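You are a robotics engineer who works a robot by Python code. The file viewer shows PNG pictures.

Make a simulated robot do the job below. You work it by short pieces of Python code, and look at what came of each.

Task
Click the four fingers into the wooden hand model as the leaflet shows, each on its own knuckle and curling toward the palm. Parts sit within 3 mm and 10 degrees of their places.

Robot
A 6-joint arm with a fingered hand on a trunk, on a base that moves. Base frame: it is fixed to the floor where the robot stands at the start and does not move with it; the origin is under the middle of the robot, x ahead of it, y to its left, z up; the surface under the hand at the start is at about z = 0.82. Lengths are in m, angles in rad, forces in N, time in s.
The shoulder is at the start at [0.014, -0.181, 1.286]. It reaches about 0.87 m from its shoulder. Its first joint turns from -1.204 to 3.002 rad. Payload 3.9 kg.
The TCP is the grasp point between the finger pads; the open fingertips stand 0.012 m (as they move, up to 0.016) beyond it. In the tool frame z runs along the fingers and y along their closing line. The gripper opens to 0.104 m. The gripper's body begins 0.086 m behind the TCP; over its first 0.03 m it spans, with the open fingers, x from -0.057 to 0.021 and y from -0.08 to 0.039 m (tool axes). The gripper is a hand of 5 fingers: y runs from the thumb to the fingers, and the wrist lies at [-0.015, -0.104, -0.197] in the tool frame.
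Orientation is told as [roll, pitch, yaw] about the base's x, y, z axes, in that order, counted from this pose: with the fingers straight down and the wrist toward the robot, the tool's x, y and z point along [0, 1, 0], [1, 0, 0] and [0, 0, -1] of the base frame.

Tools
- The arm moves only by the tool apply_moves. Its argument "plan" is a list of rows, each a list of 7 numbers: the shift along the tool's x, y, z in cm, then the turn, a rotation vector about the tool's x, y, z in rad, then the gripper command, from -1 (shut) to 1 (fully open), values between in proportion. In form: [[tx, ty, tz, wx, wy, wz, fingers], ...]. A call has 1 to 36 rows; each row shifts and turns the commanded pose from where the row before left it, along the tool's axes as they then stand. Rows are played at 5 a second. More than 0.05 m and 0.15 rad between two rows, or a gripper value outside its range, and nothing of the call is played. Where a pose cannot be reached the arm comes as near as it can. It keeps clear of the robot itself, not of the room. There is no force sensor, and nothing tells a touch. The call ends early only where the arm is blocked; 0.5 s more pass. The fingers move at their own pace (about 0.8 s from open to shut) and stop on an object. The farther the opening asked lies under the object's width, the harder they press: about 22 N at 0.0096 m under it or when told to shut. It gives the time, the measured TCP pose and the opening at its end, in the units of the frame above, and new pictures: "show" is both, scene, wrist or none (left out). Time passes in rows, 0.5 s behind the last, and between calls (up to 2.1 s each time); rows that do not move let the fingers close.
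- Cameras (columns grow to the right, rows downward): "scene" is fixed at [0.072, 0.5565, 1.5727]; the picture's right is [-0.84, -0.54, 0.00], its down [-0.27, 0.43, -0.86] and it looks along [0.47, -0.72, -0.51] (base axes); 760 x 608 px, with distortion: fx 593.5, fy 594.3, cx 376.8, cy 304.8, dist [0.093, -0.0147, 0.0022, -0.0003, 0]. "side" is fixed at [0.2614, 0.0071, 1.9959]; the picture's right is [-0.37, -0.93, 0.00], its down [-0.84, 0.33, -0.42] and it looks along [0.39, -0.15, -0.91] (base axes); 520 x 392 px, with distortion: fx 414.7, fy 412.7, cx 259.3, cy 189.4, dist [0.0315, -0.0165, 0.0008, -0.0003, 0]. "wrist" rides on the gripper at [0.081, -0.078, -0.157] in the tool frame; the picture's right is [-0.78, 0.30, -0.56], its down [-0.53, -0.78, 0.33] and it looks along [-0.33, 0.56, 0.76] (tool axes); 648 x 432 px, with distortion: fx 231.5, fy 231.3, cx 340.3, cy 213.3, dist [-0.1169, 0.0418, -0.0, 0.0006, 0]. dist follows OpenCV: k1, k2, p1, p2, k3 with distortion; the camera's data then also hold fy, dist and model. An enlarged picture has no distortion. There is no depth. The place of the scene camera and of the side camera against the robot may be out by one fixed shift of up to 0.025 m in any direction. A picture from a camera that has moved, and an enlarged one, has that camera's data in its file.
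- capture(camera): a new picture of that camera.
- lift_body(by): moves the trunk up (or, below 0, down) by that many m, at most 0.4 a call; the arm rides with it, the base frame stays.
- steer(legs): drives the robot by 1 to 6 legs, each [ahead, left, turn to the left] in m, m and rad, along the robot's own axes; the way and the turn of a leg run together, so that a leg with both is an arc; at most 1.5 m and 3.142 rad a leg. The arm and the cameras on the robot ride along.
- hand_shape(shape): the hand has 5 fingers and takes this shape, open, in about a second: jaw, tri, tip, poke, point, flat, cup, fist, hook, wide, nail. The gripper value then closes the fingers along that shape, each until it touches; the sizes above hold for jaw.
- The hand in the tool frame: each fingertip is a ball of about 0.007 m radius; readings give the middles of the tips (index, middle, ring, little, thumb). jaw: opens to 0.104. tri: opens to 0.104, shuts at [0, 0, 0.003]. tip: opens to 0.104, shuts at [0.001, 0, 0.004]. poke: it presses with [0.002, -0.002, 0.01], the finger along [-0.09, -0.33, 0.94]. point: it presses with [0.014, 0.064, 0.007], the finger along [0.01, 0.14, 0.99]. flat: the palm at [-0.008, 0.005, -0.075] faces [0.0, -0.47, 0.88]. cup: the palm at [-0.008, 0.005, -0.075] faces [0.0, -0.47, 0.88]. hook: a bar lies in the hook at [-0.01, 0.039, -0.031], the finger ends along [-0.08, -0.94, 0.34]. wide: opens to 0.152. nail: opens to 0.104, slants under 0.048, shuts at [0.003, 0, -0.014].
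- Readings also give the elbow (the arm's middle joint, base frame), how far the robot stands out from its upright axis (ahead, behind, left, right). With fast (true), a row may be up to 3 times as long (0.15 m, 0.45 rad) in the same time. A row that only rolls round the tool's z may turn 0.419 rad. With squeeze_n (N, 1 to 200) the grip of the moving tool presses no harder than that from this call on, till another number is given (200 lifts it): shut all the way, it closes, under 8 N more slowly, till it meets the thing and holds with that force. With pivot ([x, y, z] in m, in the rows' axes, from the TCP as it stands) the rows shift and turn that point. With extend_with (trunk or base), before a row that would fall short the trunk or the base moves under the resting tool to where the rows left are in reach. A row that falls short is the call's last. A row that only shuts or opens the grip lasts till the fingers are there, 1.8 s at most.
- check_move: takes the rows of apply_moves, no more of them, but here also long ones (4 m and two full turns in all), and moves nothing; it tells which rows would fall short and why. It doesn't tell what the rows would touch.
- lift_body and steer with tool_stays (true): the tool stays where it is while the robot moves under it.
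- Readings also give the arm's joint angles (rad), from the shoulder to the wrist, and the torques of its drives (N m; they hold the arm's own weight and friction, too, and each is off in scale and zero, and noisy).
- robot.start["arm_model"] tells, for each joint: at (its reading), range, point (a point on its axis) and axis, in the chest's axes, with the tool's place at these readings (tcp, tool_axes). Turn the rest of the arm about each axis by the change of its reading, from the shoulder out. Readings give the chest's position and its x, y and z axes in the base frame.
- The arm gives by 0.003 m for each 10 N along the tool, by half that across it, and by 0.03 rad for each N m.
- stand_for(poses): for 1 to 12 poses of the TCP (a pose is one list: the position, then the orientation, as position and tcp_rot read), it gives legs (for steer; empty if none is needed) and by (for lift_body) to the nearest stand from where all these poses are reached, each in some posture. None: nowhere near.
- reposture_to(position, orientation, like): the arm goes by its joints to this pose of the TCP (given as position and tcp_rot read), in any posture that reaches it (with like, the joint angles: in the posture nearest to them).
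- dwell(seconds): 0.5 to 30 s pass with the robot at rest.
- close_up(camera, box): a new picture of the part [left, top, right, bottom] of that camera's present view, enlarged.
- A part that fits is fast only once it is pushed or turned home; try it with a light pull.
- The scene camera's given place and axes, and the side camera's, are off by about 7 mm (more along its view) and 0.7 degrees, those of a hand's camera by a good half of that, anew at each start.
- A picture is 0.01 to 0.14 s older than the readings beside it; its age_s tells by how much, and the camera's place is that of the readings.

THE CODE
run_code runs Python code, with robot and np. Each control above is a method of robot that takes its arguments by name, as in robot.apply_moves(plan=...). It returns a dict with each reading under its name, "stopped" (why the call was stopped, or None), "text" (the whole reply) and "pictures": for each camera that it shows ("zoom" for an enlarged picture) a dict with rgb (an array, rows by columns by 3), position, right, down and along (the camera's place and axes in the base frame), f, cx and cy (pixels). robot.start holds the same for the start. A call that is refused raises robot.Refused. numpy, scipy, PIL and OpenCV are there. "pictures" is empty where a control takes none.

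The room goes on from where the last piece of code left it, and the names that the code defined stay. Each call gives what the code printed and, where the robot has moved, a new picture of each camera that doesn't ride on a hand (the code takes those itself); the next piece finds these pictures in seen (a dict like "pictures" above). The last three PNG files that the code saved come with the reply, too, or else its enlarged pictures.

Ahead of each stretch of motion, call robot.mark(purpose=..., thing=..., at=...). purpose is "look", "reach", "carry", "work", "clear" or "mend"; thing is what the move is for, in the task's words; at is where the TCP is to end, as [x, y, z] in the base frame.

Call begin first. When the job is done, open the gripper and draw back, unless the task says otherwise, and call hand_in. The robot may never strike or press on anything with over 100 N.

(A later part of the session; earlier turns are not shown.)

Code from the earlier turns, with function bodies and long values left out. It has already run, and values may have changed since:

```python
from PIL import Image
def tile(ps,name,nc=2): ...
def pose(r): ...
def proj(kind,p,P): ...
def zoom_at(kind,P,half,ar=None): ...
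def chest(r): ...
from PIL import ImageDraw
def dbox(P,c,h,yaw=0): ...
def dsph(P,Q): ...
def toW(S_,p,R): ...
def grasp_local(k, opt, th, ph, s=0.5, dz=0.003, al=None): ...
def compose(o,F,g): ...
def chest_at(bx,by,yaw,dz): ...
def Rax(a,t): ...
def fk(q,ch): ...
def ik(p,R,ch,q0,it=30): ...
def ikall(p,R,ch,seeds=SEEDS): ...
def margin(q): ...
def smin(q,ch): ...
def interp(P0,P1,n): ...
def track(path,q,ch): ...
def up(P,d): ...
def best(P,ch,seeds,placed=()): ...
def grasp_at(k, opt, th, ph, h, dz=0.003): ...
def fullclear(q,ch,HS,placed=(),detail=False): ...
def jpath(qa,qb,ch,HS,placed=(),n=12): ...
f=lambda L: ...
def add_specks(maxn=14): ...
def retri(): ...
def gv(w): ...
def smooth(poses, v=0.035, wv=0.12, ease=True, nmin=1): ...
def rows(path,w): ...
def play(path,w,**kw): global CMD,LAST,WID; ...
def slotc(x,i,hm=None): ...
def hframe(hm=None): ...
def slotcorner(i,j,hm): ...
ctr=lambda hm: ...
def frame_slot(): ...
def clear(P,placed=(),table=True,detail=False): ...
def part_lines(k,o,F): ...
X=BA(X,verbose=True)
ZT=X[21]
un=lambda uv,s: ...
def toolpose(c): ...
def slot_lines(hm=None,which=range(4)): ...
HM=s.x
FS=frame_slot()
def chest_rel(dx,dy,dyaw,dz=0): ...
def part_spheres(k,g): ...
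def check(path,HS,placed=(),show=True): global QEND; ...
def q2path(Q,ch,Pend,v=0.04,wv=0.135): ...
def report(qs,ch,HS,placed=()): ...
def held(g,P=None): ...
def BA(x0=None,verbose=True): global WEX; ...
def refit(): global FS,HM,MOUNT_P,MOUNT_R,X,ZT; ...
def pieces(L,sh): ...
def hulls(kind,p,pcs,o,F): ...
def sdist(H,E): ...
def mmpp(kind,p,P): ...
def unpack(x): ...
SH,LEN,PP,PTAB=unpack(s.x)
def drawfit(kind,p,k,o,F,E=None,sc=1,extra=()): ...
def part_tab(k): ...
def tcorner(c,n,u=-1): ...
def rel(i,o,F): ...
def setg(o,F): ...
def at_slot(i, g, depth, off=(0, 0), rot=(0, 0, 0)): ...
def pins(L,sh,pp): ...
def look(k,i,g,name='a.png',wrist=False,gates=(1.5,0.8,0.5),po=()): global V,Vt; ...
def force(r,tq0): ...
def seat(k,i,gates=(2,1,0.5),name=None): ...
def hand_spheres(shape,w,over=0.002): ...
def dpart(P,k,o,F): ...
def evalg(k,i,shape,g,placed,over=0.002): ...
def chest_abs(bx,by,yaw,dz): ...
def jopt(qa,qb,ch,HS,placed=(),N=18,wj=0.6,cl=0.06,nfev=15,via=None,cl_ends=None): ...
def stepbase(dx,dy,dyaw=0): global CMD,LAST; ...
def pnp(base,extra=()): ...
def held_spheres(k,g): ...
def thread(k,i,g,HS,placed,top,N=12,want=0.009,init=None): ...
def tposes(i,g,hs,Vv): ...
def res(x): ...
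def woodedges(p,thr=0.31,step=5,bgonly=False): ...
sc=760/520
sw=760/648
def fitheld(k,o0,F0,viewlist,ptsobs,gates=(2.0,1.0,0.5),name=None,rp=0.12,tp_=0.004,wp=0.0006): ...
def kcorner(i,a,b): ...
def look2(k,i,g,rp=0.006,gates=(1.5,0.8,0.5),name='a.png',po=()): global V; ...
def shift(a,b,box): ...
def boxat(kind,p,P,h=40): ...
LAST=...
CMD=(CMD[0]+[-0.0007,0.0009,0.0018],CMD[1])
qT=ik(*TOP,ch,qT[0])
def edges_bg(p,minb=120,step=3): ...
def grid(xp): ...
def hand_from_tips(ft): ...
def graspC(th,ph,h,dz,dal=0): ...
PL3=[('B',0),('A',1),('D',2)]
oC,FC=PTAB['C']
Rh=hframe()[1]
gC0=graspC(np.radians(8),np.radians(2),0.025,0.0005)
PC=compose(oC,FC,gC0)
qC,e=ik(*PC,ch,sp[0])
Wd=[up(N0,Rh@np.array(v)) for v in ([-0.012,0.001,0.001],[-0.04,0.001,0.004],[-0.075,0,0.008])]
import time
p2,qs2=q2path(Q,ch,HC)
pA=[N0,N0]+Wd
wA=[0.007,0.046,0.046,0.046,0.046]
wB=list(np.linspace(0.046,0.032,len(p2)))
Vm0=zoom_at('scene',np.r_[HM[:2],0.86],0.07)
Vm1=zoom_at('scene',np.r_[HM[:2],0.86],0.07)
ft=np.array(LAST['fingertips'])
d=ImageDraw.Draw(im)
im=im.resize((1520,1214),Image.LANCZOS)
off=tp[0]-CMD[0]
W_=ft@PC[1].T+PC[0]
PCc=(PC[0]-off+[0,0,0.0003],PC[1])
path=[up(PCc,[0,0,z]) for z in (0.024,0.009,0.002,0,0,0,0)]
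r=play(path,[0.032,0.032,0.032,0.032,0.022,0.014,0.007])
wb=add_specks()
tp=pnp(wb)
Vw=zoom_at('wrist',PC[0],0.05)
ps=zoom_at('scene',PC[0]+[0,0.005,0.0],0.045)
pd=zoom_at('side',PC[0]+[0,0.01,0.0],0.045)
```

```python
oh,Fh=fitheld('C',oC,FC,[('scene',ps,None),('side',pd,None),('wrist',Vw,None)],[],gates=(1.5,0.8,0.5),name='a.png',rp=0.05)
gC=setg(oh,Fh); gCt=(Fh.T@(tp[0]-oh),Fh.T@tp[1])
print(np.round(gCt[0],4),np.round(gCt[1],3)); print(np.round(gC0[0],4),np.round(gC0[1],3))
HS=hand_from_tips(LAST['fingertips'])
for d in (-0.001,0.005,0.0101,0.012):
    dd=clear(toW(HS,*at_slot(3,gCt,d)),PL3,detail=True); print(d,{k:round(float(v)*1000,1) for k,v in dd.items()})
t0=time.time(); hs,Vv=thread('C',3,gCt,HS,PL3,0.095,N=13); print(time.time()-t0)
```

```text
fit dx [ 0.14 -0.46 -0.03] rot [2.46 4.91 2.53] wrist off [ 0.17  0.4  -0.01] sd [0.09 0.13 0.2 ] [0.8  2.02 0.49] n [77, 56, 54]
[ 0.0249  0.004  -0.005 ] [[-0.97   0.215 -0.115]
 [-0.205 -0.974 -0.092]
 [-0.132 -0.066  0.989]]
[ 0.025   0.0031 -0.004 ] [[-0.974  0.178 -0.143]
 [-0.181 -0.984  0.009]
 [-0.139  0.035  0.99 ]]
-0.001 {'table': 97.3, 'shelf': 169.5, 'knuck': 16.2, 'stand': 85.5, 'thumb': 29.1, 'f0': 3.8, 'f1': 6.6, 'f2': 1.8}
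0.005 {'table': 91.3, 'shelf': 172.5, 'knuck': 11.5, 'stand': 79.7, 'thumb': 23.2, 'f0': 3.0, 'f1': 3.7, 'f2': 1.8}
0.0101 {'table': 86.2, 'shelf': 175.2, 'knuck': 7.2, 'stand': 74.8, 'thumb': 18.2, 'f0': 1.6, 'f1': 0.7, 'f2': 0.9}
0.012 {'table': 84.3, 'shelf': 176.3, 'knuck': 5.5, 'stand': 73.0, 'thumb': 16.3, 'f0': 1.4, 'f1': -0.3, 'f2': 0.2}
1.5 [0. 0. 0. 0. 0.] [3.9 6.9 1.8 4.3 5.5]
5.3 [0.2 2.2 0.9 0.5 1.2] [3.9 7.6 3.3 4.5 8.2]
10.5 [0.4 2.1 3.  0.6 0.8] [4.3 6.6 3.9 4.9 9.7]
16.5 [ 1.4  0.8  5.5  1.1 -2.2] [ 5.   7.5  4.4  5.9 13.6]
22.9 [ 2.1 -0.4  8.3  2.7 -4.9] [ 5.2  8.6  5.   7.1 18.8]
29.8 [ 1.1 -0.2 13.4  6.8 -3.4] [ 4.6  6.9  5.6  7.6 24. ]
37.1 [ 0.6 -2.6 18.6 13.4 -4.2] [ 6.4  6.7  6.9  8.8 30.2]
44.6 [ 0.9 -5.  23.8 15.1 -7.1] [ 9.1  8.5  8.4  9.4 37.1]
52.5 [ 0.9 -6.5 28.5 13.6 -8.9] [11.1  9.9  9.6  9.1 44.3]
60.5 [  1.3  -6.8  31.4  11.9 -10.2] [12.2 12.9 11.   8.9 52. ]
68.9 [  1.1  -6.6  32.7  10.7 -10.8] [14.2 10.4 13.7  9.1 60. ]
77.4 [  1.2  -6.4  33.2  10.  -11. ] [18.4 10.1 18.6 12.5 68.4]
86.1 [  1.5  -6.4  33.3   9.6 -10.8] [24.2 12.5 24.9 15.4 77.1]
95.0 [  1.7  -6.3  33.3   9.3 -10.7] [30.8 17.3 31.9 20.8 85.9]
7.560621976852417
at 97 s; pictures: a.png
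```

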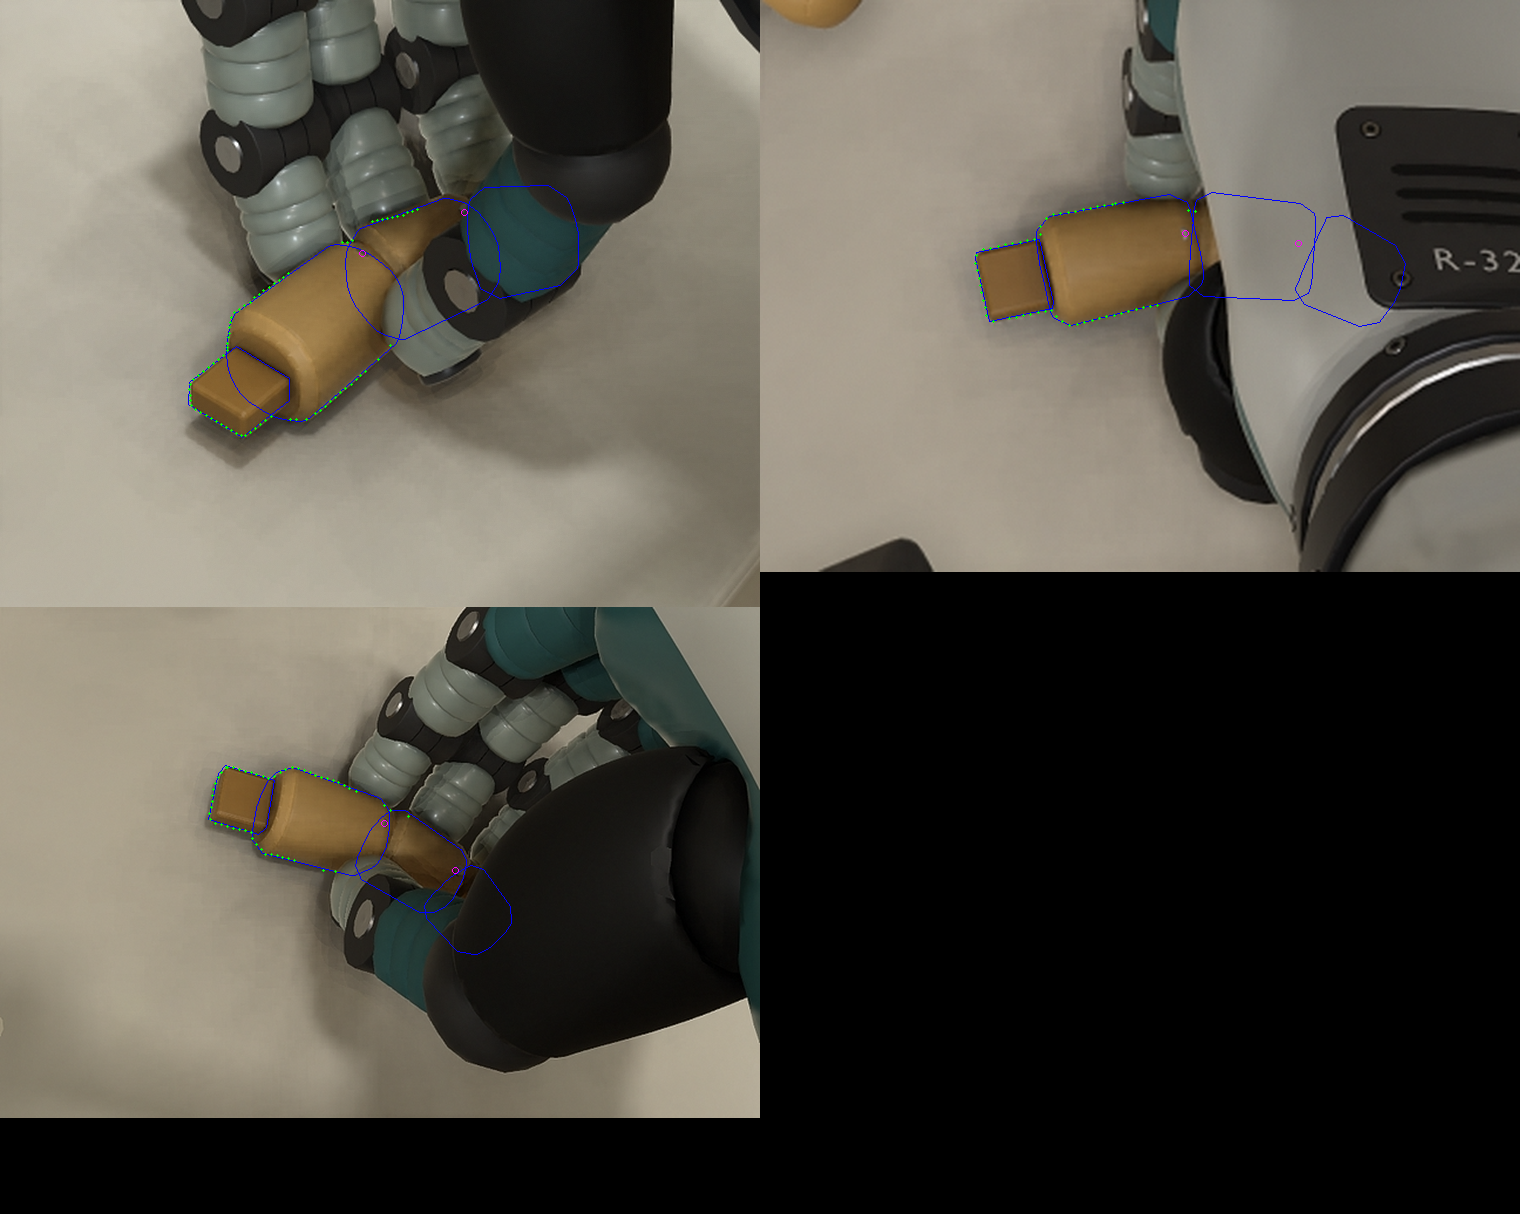

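```python
for d in (0.005,0.0101):
    W_=toW(HS,*at_slot(3,gCt,d))
    for kk,ii in PL3:
        dd=dpart(W_,kk,slotc(X,ii),FS); j=np.argsort(dd)[:3]
        print(d,kk,[(round(float(dd[a])*1000,1),HS[a].round(4).tolist()) for a in j])
ch=chest(LAST); q0=np.array(LAST['joint angles'])
TC=tposes(3,gCt,hs,Vv)
qS,e=ik(*TC[0],ch,[0.35,0.45,0,1.83,1.5,-0.6,-2.0]); qT=track(TC,qS,ch)
print(e); report(qT,ch,HS,PL3)
qD=track([at_slot(3,gCt,d) for d in (0.003,0.01,0.017)],qS,ch); print(np.round(qD,2))
```

```text
0.005 B [(3.0, [-0.026, 0.018, -0.085, 0.0135]), (3.6, [0.0113, 0.0291, -0.0635, 0.009]), (3.8, [-0.008, 0.018, -0.085, 0.0135])]
0.005 A [(3.7, [-0.0494, 0.0243, -0.0486, 0.0073]), (4.0, [-0.0489, 0.0242, -0.0398, 0.0071]), (4.0, [-0.0484, 0.0235, -0.0358, 0.0069])]
0.005 D [(1.8, [0.0073, 0.0205, -0.0062, 0.0073]), (2.3, [0.0066, 0.0178, -0.0017, 0.007]), (3.1, [-0.0431, 0.0151, -0.0115, 0.0062])]
0.0101 B [(1.6, [-0.026, 0.018, -0.085, 0.0135]), (2.7, [-0.043, 0.0107, -0.0888, 0.0138]), (2.7, [-0.044, 0.018, -0.085, 0.0135])]
0.0101 A [(0.7, [-0.0489, 0.0242, -0.0398, 0.0071]), (0.8, [-0.0484, 0.0235, -0.0358, 0.0069]), (1.0, [-0.0494, 0.0243, -0.0486, 0.0073])]
0.0101 D [(0.9, [-0.0431, 0.0151, -0.0115, 0.0062]), (0.9, [-0.0444, 0.0172, -0.0156, 0.0063]), (1.8, [0.0073, 0.0205, -0.0062, 0.0073])]
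Traceback (most recent call last):
  File "code98", line 8, in <module>
    qS,e=ik(*TC[0],ch,[0.35,0.45,0,1.83,1.5,-0.6,-2.0]); qT=track(TC,qS,ch)
         ~~^^^^^^^^^^^^^^^^^^^^^^^^^^^^^^^^^^^^^^^^^^^^
  File "code15", line 16, in ik
    pp,RR,pts,axs=fk(q,ch)
                  ~~^^^^^^
  File "code15", line 12, in fk
    return cp+cR@(R@TC+t), cR@R@TA, np.array(pts)@cR.T+cp, np.array(axs)@cR.T
                  ~^~~
ValueError: setting an array element with a sequence. The requested array has an inhomogeneous shape after 3 dimensions. The detected shape was (14, 2, 3) + inhomogeneous part.
at 97 s; pictures: none, as the robot has not moved
```

```python
am=robot.start['arm_model']
THC=TC; TC=np.array(am['tcp'],float)
print('fk - reading mm',((fk(q0,ch)[0]-pose(LAST)[0])*1000).round(1),'fk-CMD',((fk(q0,ch)[0]-CMD[0])*1000).round(1))
qS,e=ik(*THC[0],ch,[0.35,0.45,0,1.83,1.5,-0.6,-2.0]); qT=track(THC,qS,ch)
print(e); report(qT,ch,HS,PL3)
qD=track([at_slot(3,gCt,d) for d in (0.003,0.01,0.017)],qS,ch); print(np.round(qD,2))
```

```text
fk - reading mm [1.8 4.  1.3] fk-CMD [0.7 4.1 2.2]
9.038953772999338e-05
[ 0.43  0.37  1.71  1.41 -0.78 -2.16] [ 0.598 -0.058  1.02 ] f2 2 -1.74
[ 0.45  0.38  1.7   1.45 -0.79 -2.16] [ 0.599 -0.056  1.023] f2 3 -1.77
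[ 0.45  0.38  1.7   1.46 -0.77 -2.13] [ 0.599 -0.057  1.028] f2 4 -1.72
[ 0.43  0.36  1.74  1.39 -0.72 -2.05] [ 0.6   -0.06   1.034] f2 4 -1.62
[ 0.43  0.34  1.77  1.29 -0.69 -1.92] [ 0.601 -0.063  1.04 ] f2 5 -1.57
[ 0.45  0.37  1.75  1.33 -0.7  -1.81] [ 0.602 -0.066  1.046] f0 5 -1.59
[ 0.49  0.37  1.75  1.26 -0.74 -1.6 ] [ 0.605 -0.072  1.052] f0 6 -1.66
[ 0.48  0.36  1.77  1.17 -0.69 -1.44] [ 0.605 -0.077  1.058] f2 8 -1.58
[ 0.45  0.34  1.79  1.14 -0.6  -1.38] [ 0.604 -0.081  1.065] f2 10 -1.43
[ 0.43  0.33  1.81  1.1  -0.55 -1.34] [ 0.602 -0.082  1.072] f2 11 -1.33
[ 0.43  0.32  1.83  1.07 -0.52 -1.31] [ 0.601 -0.083  1.08 ] f1 10 -1.28
[ 0.43  0.31  1.84  1.04 -0.52 -1.29] [ 0.601 -0.083  1.088] f1 10 -1.27
[ 0.44  0.31  1.85  1.03 -0.52 -1.27] [ 0.601 -0.083  1.097] f1 13 -1.27
[ 0.46  0.31  1.85  1.01 -0.53 -1.25] [ 0.601 -0.083  1.106] f1 17 -1.28
[[ 0.43  0.37  0.    1.7   1.42 -0.77 -2.18]
 [ 0.42  0.36  0.    1.69  1.44 -0.77 -2.2 ]
 [ 0.42  0.36  0.    1.68  1.46 -0.77 -2.23]]
at 97 s; pictures: none, as the robot has not moved
```

```python
HSH=np.vstack([HS,held_spheres('C',gCt)])
L0=up(CMD,[0,0,0.008]); L1=up(CMD,[0,-0.003,0.028])
qa=track([CMD,L0,L1],q0,ch)[-1]
TOP=at_slot(3,gCt,-0.103,Vv[-1,:2]/1000,tuple(Vv[-1,2:]))
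qb=track([TOP],qT[-1],ch)[0]
qv=track([up(TOP,[-0.02,-0.005,0.02]),up(TOP,[-0.05,-0.02,0.035])],qb,ch)[-1]; print(qv.round(2))
t0=time.time()
Q=jopt(qa,qb,ch,HSH,PL3,N=20,cl=0.05,nfev=25,via=[np.array([0.12,0.7,0,2.2,0.6,-1.0,-0.1]),qv]); print(time.time()-t0)
p3,qs3=q2path(Q,ch,TOP)
print(report(qs3,ch,HSH,PL3),len(p3))
full=[L0,L1]+p3
cm=robot.check_move(plan=rows(full,0.007)); print(cm['text'][:300])
```

```text
[ 0.37  0.48  0.    2.05  0.9  -0.53 -0.95]
13.046254634857178
[ 0.25  0.23  1.91  0.14 -1.41  0.39] [ 0.451 -0.134  0.87 ] table 36 -1.9
[ 0.24  0.29  1.95  0.21 -1.34  0.33] [ 0.456 -0.143  0.888] thumb 54 -1.73
[ 0.22  0.35  1.99  0.27 -1.27  0.26] [ 0.461 -0.151  0.908] thumb 55 -1.58
[ 0.21  0.41  2.02  0.33 -1.2   0.18] [ 0.467 -0.157  0.927] thumb 57 -1.44
[ 0.21  0.47  2.04  0.39 -1.13  0.11] [ 0.473 -0.162  0.948] thumb 52 -1.32
[ 0.21  0.52  2.05  0.45 -1.06  0.03] [ 0.48  -0.165  0.968] thumb 50 -1.22
[ 0.21  0.57  2.06  0.51 -0.98 -0.07] [ 0.489 -0.166  0.989] thumb 51 -1.14
[ 0.23  0.6   2.06  0.57 -0.91 -0.17] [ 0.5   -0.166  1.011] thumb 57 -1.09
[ 0.25  0.61  2.04  0.62 -0.83 -0.29] [ 0.512 -0.165  1.033] f0 66 -1.06
[ 0.29  0.61  2.02  0.68 -0.75 -0.42] [ 0.528 -0.163  1.055] f1 63 -1.07
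[ 0.34  0.59  1.98  0.75 -0.69 -0.57] [ 0.545 -0.161  1.079] f1 59 -1.09
[ 0.4   0.54  1.94  0.81 -0.63 -0.75] [ 0.564 -0.155  1.101] f1 51 -1.14
[ 0.45  0.47  1.89  0.88 -0.58 -0.95] [ 0.584 -0.138  1.121] f1 47 -1.2
[ 0.47  0.36  1.87  0.96 -0.55 -1.14] [ 0.597 -0.102  1.121] f2 34 -1.26
[ 0.47  0.31  1.86  0.99 -0.55 -1.22] [ 0.601 -0.083  1.114] f1 23 -1.29
0.022944607899981394 15
every row is in reach
fingertips at the last pose, as now bent (base frame): [[0.606, -0.067, 1.12], [0.608, -0.079, 1.132], [0.607, -0.093, 1.141], [0.598, -0.103, 1.156], [0.599, -0.088, 1.106]]
at 97 s; pictures: scene, side
```

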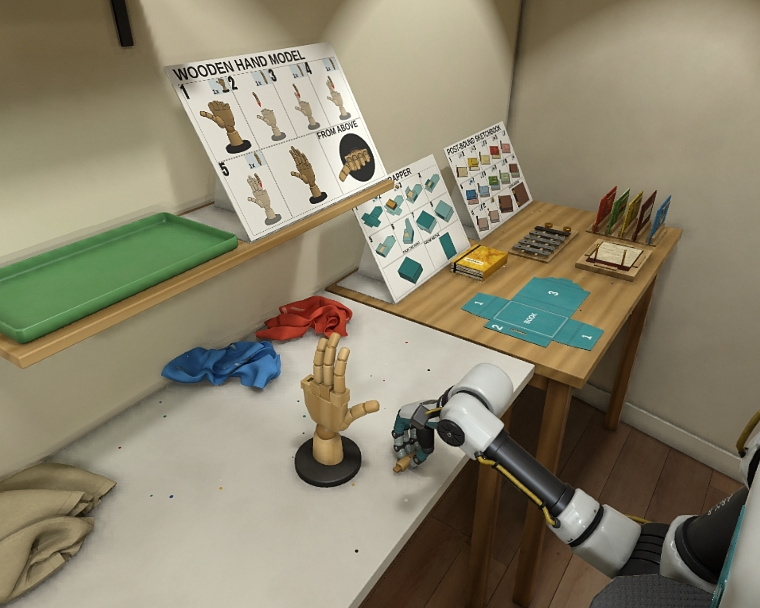

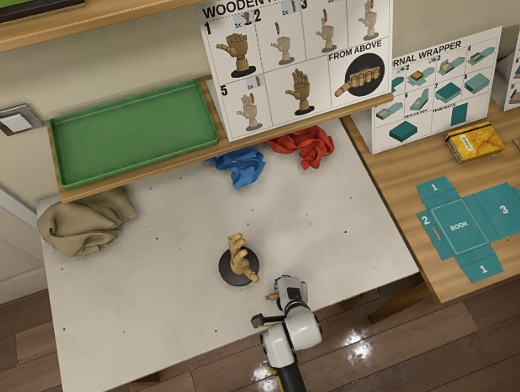

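```python
robot.mark(purpose='carry',thing='little finger',at=at_slot(3,gCt,0.0101)[0].tolist())
r=play(full,0.007)
print(np.round(LAST['fingertips'],4))
Vm1=zoom_at('scene',np.r_[HM[:2],0.86],0.07); print('model shift',shift(Vm0,Vm1,(30,200,400,570)))
oh0,Fh0=held(gCt); rel(3,oh0,Fh0); c=oh0+Fh0@[0.022,0.004,0]
V={'scene':zoom_at('scene',c,0.045),'side':zoom_at('side',c,0.042),'wrist':zoom_at('wrist',c,0.05)}
tile([drawfit('scene',V['scene'],'C',oh0,Fh0),drawfit('side',V['side'],'C',oh0,Fh0,sc=sc),drawfit('wrist',V['wrist'],'C',oh0,Fh0,sc=sw)],'a.png')
```

```text
t 100.9 stopped None pos [ 0.6017 -0.0812  1.1134] err mm [ 0.7  1.3 -0.4] rot err deg [ 0.18 -0.09 -0.17] width 0.0123 q [ 0.47  0.3   0.    1.87  0.97 -0.55 -1.21] chest [-0.0681, 0.1809, 1.2277]
[[ 0.0063  0.0135  0.0036]
 [-0.0108  0.0144  0.0037]
 [-0.0281  0.0101  0.0001]
 [-0.0421  0.0107 -0.0117]
 [-0.0008 -0.0117  0.0015]]
model shift (0, 0, 0.992)
tenon end (row,back,up) mm [  1.75  -6.3  103.  ] shoulder [  2.81 -12.25 111.77] rot deg (row,back,up) [ 33.3    9.33 -10.68]
at 101 s; pictures: scene, side, a.png
```

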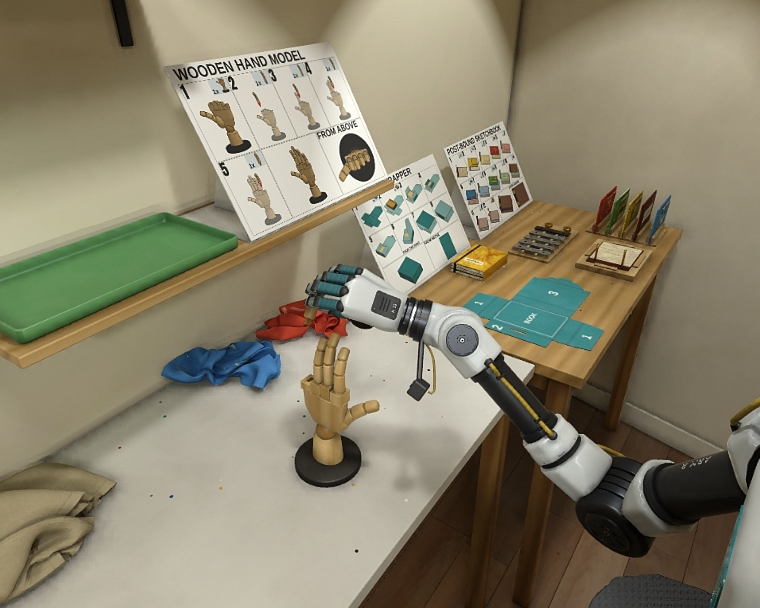

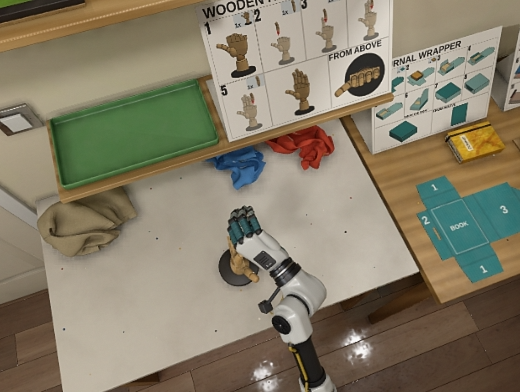

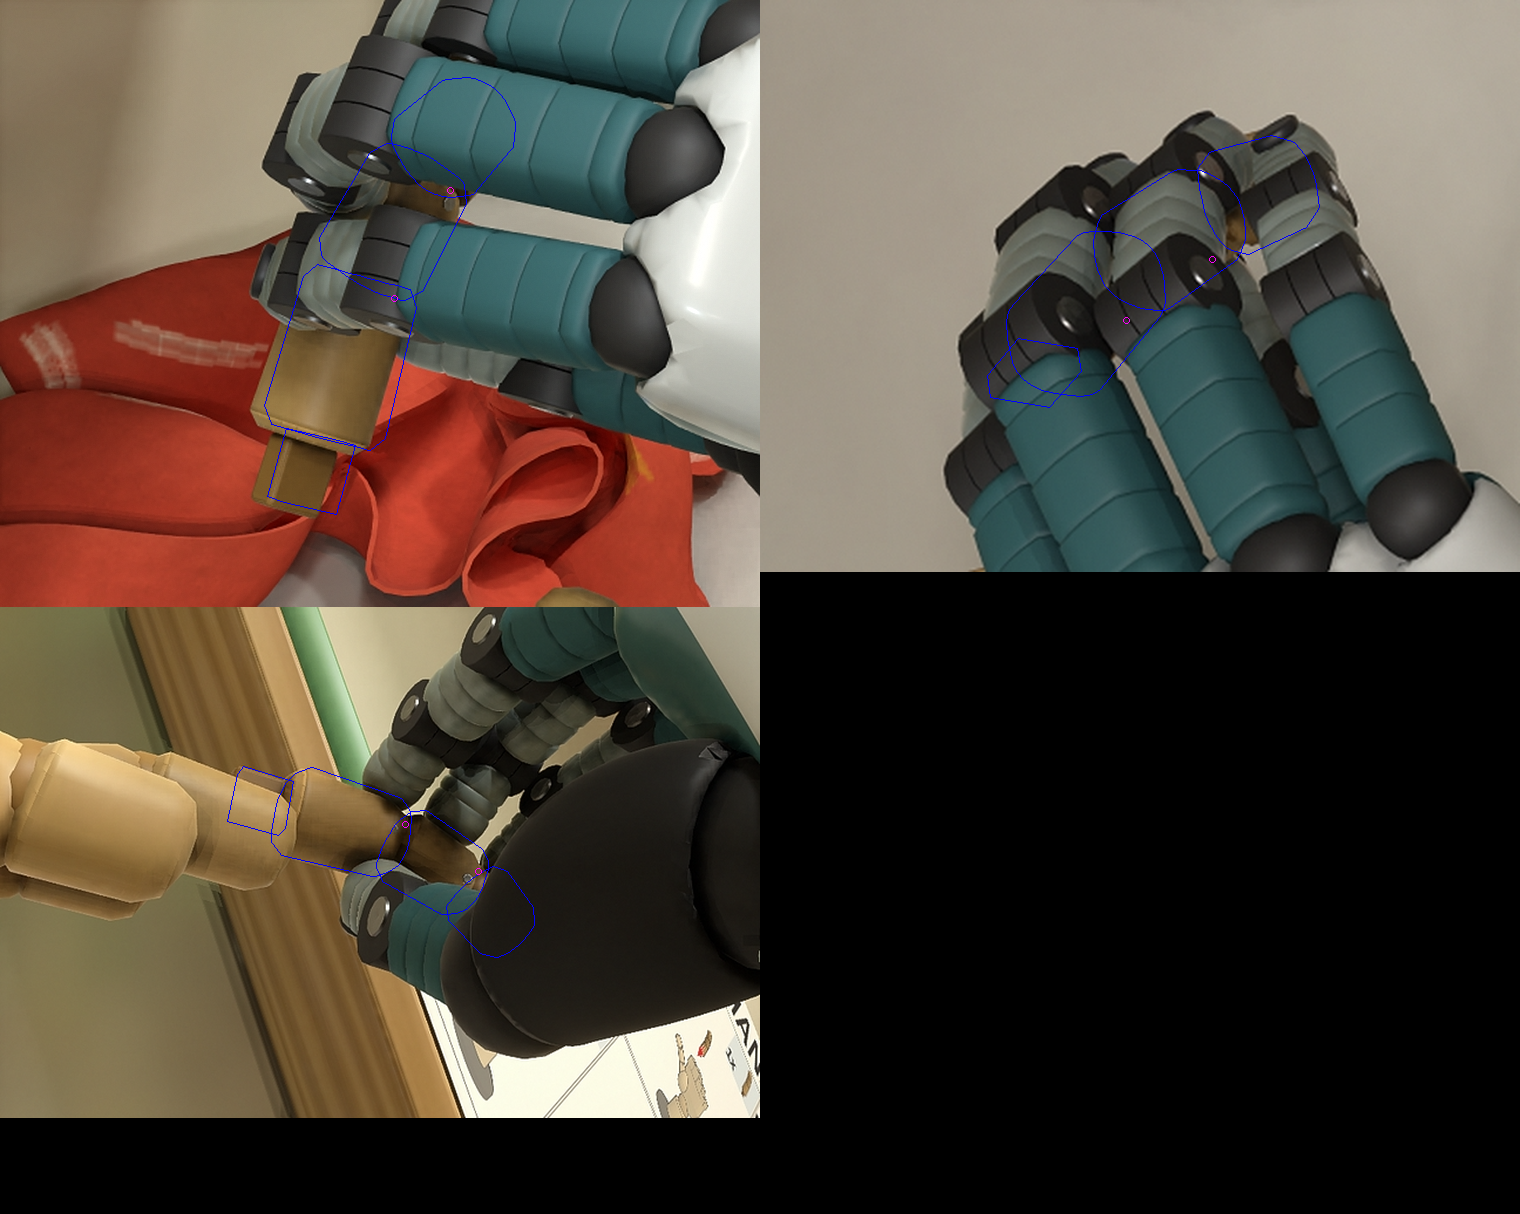

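```python
wb=add_specks()
try:
    tp=pnp(wb)
except Exception as e: print(e)
Vw2=zoom_at('wrist',slotc(X,0)+[0,0,0.03],0.055)
im=drawfit('wrist',Vw2,'B',slotc(X,0),FS,sc=sw*1.5,extra=slot_lines())
Image.fromarray(im).save('a.png')
Vt=zoom_at('scene',oh0+Fh0@[0.005,0,0],0.022); Vp=zoom_at('wrist',oh0+Fh0@[0.018,0.002,0],0.03)
tile([Vt,np.array(Image.fromarray(Vp['rgb']).resize((972,648)))],'b.png')
Image.fromarray(wb['rgb']).save('c.png')
```

```text
1 [('r3', [1.3, -2.5])]
extra [ 0.1043 -1.4795 -0.8824 -0.8034  0.6739 -1.1724] tool-CMD mm [ 1.08 -0.64 -0.77] [ 0.14  0.   -0.2 ]
at 101 s; pictures: a.png, b.png, c.png
```

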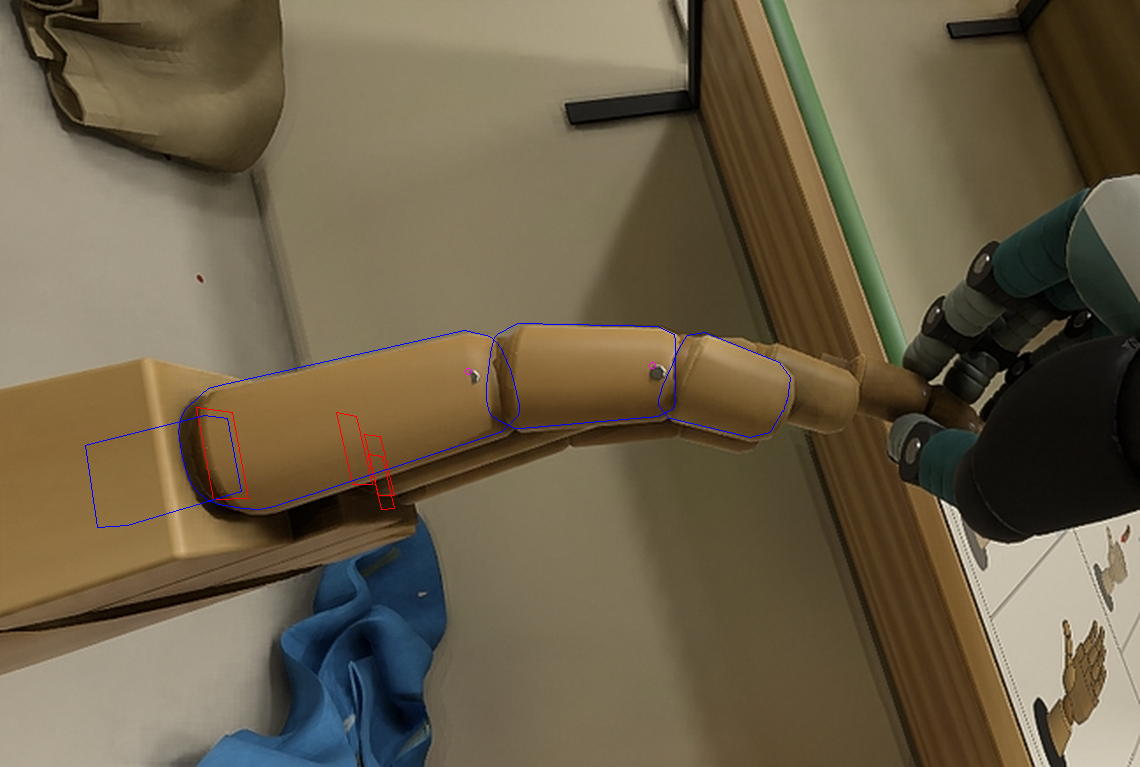

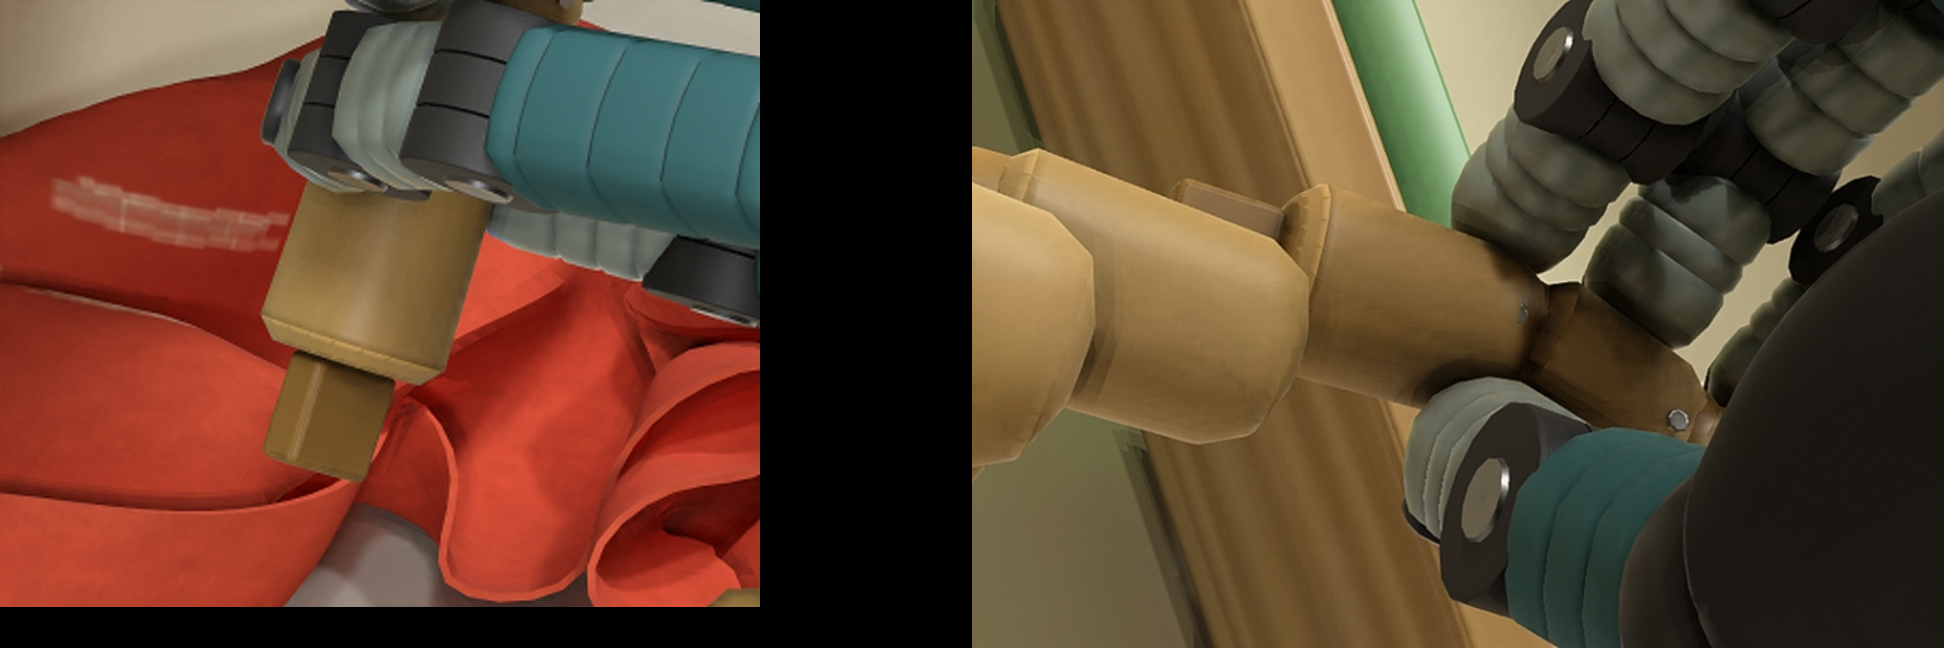

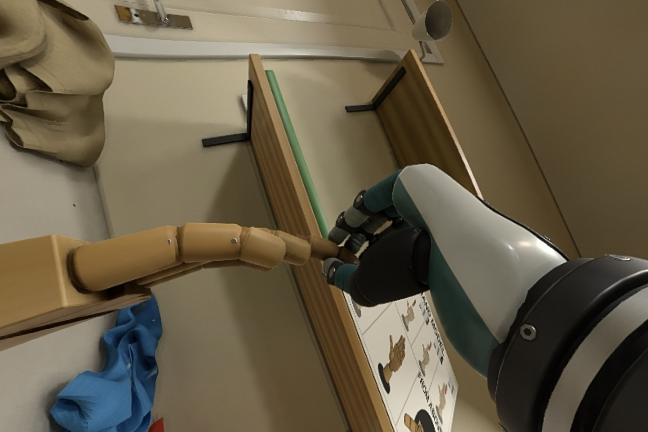

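```python
s15=1.5*sw/1.5
exB=[(Vw2,slotc(X,0)+[0,0,0.0005]+FS@pins(LEN['B'],SH,PP)[0],np.array([474,376.5])/(sw*1.5),1.5e-3),(Vw2,slotc(X,0)+[0,0,0.0005]+FS@pins(LEN['B'],SH,PP)[1],np.array([657,372.5])/(sw*1.5),1.5e-3)]
tp=pnp(wb,exB)
cvt=lambda u,v:((u-972+0.5)/1.5-0.5,(v+0.5)/1.5-0.5)
Ew=np.array([cvt(*a) for a in [(1190,180),(1235,194),(1278,208),(1338,188),(1370,200),(1400,211),(1445,228),(1305,380),(1335,387),(1360,393),(1408,405)]])
pw=[('wrist',Vp,'p1',cvt(1523,313),0.35),('wrist',Vp,'p2',cvt(1679,419),0.25)]
oh,Fh=fitheld('C',oh0,Fh0,[('scene',Vt,None),('wrist',Vp,Ew),('scene',V['scene'],None)],pw,gates=(3,1.5,0.8,0.5),name='a.png',rp=0.06); rel(3,oh,Fh)
gC=setg(oh,Fh); gCt2=(Fh.T@(tp[0]-oh),Fh.T@tp[1])
print(np.round(gCt2[0],4),np.round(gCt2[1],3))
HS=hand_from_tips(LAST['fingertips'])
for d in (-0.001,0.005,0.0101,0.012):
    dd=clear(toW(HS,*at_slot(3,gCt2,d)),PL3,detail=True); print(d,{k:round(float(v)*1000,1) for k,v in dd.items()})
```

```text
extra [ 0.1022 -0.2246 -0.8201 -2.2973  0.5343 -2.7598] tool-CMD mm [ 1.04  0.43 -0.66] [ 0.06 -0.01 -0.29]
fit dx [ 2.88  0.39 -1.55] rot [ 2.19 -1.82  0.4 ] wrist off [-0.01 -0.14  0.05] sd [0.37 0.44 0.35] [0.44 0.98 1.  ] n [159, 10, 104]
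tenon end (row,back,up) mm [  4.8   -5.36 101.67] shoulder [  5.66 -11.64 110.22] rot deg (row,back,up) [35.71  8.08 -9.64]
[ 0.0257  0.0028 -0.0067] [[-0.976  0.177 -0.127]
 [-0.171 -0.984 -0.058]
 [-0.135 -0.035  0.99 ]]
-0.001 {'table': 102.7, 'shelf': 169.9, 'knuck': 16.7, 'stand': 87.1, 'thumb': 31.0, 'f0': 7.1, 'f1': 8.0, 'f2': 1.4}
0.005 {'table': 96.7, 'shelf': 172.9, 'knuck': 11.6, 'stand': 81.3, 'thumb': 25.3, 'f0': 6.0, 'f1': 5.3, 'f2': 1.2}
0.0101 {'table': 91.6, 'shelf': 175.5, 'knuck': 7.4, 'stand': 76.3, 'thumb': 20.2, 'f0': 4.5, 'f1': 2.3, 'f2': -0.9}
0.012 {'table': 89.7, 'shelf': 176.5, 'knuck': 5.9, 'stand': 74.5, 'thumb': 18.4, 'f0': 4.2, 'f1': 1.5, 'f2': -1.1}
at 101 s; pictures: a.png
```

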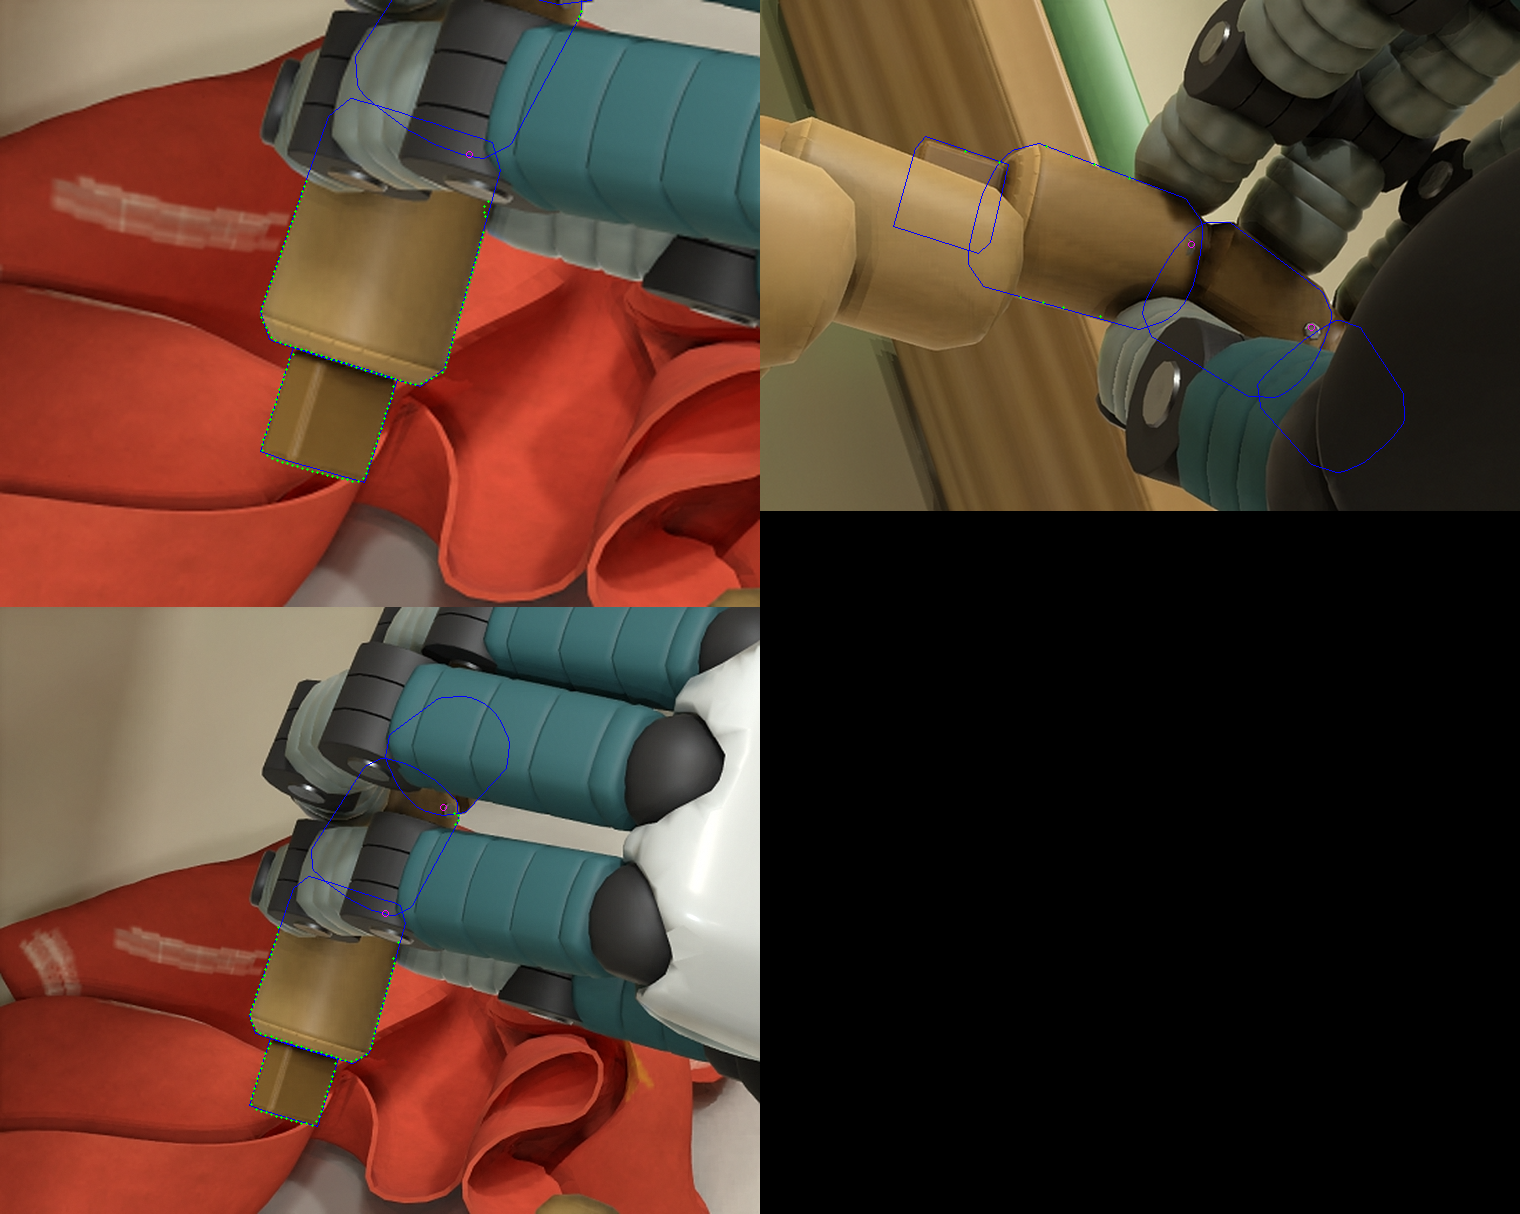

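```python
HSu=np.vstack([HS,HS+[0,0,0.0015,0]])
for d in (0.005,0.0101):
    W_=toW(HS,*at_slot(3,gCt2,d))
    for kk,ii in PL3[2:]:
        dd=dpart(W_,kk,slotc(X,ii),FS); j=np.argsort(dd)[:5]
        print(d,kk,[(round(float(dd[a])*1000,1),HS[a].round(4).tolist(),(((W_[a,:3]-slotc(X,ii))@Rh)*1000).round(1).tolist()) for a in j])
t0=time.time(); hs,Vv2=thread('C',3,gCt2,HSu,PL3,0.095,N=13,init=Vv); print(time.time()-t0)
```

```text
0.005 D [(1.2, [-0.0421, 0.0107, -0.0117, 0.0062], [8.4, -0.1, 67.9]), (1.4, [0.0072, 0.0178, -0.0036, 0.0072], [9.5, 15.7, 20.1]), (2.0, [0.0076, 0.0199, -0.0072, 0.0073], [5.8, 17.7, 20.5]), (2.1, [0.0067, 0.0156, 0.0, 0.007], [13.2, 13.8, 19.6]), (2.2, [-0.0433, 0.0126, -0.0147, 0.0063], [5.5, 1.3, 69.8])]
0.0101 D [(-0.9, [-0.0421, 0.0107, -0.0117, 0.0062], [8.4, -0.1, 62.8]), (-0.4, [-0.0433, 0.0126, -0.0147, 0.0063], [5.5, 1.3, 64.7]), (1.2, [-0.0446, 0.0144, -0.0178, 0.0064], [2.6, 2.8, 66.6]), (1.4, [0.0072, 0.0178, -0.0036, 0.0072], [9.5, 15.7, 15.0]), (2.0, [0.0076, 0.0199, -0.0072, 0.0073], [5.8, 17.7, 15.4])]
1.5 [0. 0. 0. 0. 0.] [5.9 8.  1.4 4.3 5.5]
5.3 [0.7 2.1 1.1 0.8 1.1] [5.  9.  3.1 5.2 8.8]
10.5 [1.3 1.6 3.3 1.1 0.6] [ 4.9  7.8  3.6  5.9 10.5]
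16.5 [ 2.3  0.4  5.8  1.2 -2.3] [ 5.5  8.9  4.1  6.8 14.3]
22.9 [ 3.4  0.   9.3  1.4 -3.1] [ 5.3  8.9  4.6  8.  19.5]
29.8 [ 2.2 -0.5 14.2  6.5 -1.6] [ 3.8  6.7  4.6  8.7 24.5]
37.1 [ 1.  -3.4 18.7 14.3 -2.9] [ 7.   7.4  7.   9.5 30.3]
44.6 [ 1.  -5.5 24.  15.2 -6.6] [ 9.4  9.9  8.7  9.6 37.1]
52.5 [ 1.  -6.5 28.5 13.7 -8.9] [11.1 12.2 10.   9.2 44.3]
60.5 [  1.3  -6.8  31.3  12.  -10.1] [12.7 11.3 12.   8.9 52. ]
68.9 [  1.2  -6.6  32.7  10.7 -10.8] [15.5  9.7 15.2  9.1 60. ]
77.4 [  1.3  -6.5  33.2  10.  -11. ] [20.3 10.2 20.2 12.5 68.4]
86.1 [  1.5  -6.4  33.3   9.6 -10.8] [26.3 13.5 26.5 15.4 77.1]
95.0 [  1.7  -6.3  33.3   9.3 -10.7] [33.1 18.8 33.4 20.8 85.9]
8.281849384307861
at 101 s; pictures: none, as the robot has not moved
```

```python
THC=tposes(3,gC,hs,Vv2)
path=smooth(THC[::-1][:-1],v=0.0085,wv=0.075); print(len(path))
dT=tp[0]-CMD[0]; dR=CMD[1].T@tp[1]
c1=check([(P[0]+dT,P[1]@dR) for P in path],HS,PL3)
cm=robot.check_move(plan=rows(path,0.007)); print(cm['text'][:60])
Vt0=zoom_at('scene',slotc(X,3)+[0,0,0.005],0.026)
if c1>0.002 and cm['text'].startswith('every row'):
    r=play(path,0.007)
    Vm1=zoom_at('scene',np.r_[HM[:2],0.86],0.07); print('model shift',shift(Vm0,Vm1,(30,200,400,570)))
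    oh0,Fh0=held(gC); rel(3,oh0,Fh0); c=oh0+Fh0@[0.022,0.004,0]
    V={'scene':zoom_at('scene',c,0.045),'side':zoom_at('side',c,0.042),'wrist':zoom_at('wrist',c,0.05)}
    Vt=zoom_at('scene',slotc(X,3)+[0,0,0.005],0.026)
    tile([drawfit('scene',Vt,'C',oh0,Fh0,extra=slot_lines()),drawfit('side',V['side'],'C',oh0,Fh0,sc=sc),drawfit('wrist',V['wrist'],'C',oh0,Fh0,sc=sw,extra=slot_lines()),drawfit('scene',V['scene'],'C',oh0,Fh0)],'a.png')
    Image.fromarray(Vt['rgb']).resize((1520,1214),Image.LANCZOS).save('b.png')
    print(np.round(LAST['fingertips'],4))
```

```text
16
16 rows; clear [('f1', 19.9), ('f1', 15.1), ('f1', 11.1), ('f1', 9.6), ('f1', 10.4), ('f2', 10.5), ('f2', 9.2), ('f2', 8.2), ('f2', 7.1), ('f0', 5.6), ('f0', 4.2), ('f0', 4.4), ('f2', 4.8), ('f2', 3.8), ('f2', 3.4), ('f2', 2.9)] margin 0.64 smin 0.051 qend [ 0.44  0.35  0.    1.74  1.32 -0.8  -2.08]
every row is in reach
fingertips at the last pose, as now be
t 104.6 stopped None pos [ 0.596  -0.0539  1.0258] err mm [-1.   1.3  0.7] rot err deg [-0.18 -0.17  0.22] width 0.0115 q [ 0.44  0.34  0.    1.75  1.31 -0.82 -2.08] chest [-0.0681, 0.1808, 1.2277]
model shift (0, 0, 0.997)
tenon end (row,back,up) mm [0.74 2.06 5.29] shoulder [ 0.88  1.87 15.93] rot deg (row,back,up) [1.06 0.78 1.12]
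[[ 0.0063  0.0135  0.0036]
 [-0.0108  0.0144  0.0037]
 [-0.0274  0.0096  0.    ]
 [-0.0422  0.0095 -0.0115]
 [ 0.0007 -0.0116  0.0032]]
at 105 s; pictures: scene, side, a.png, b.png
```

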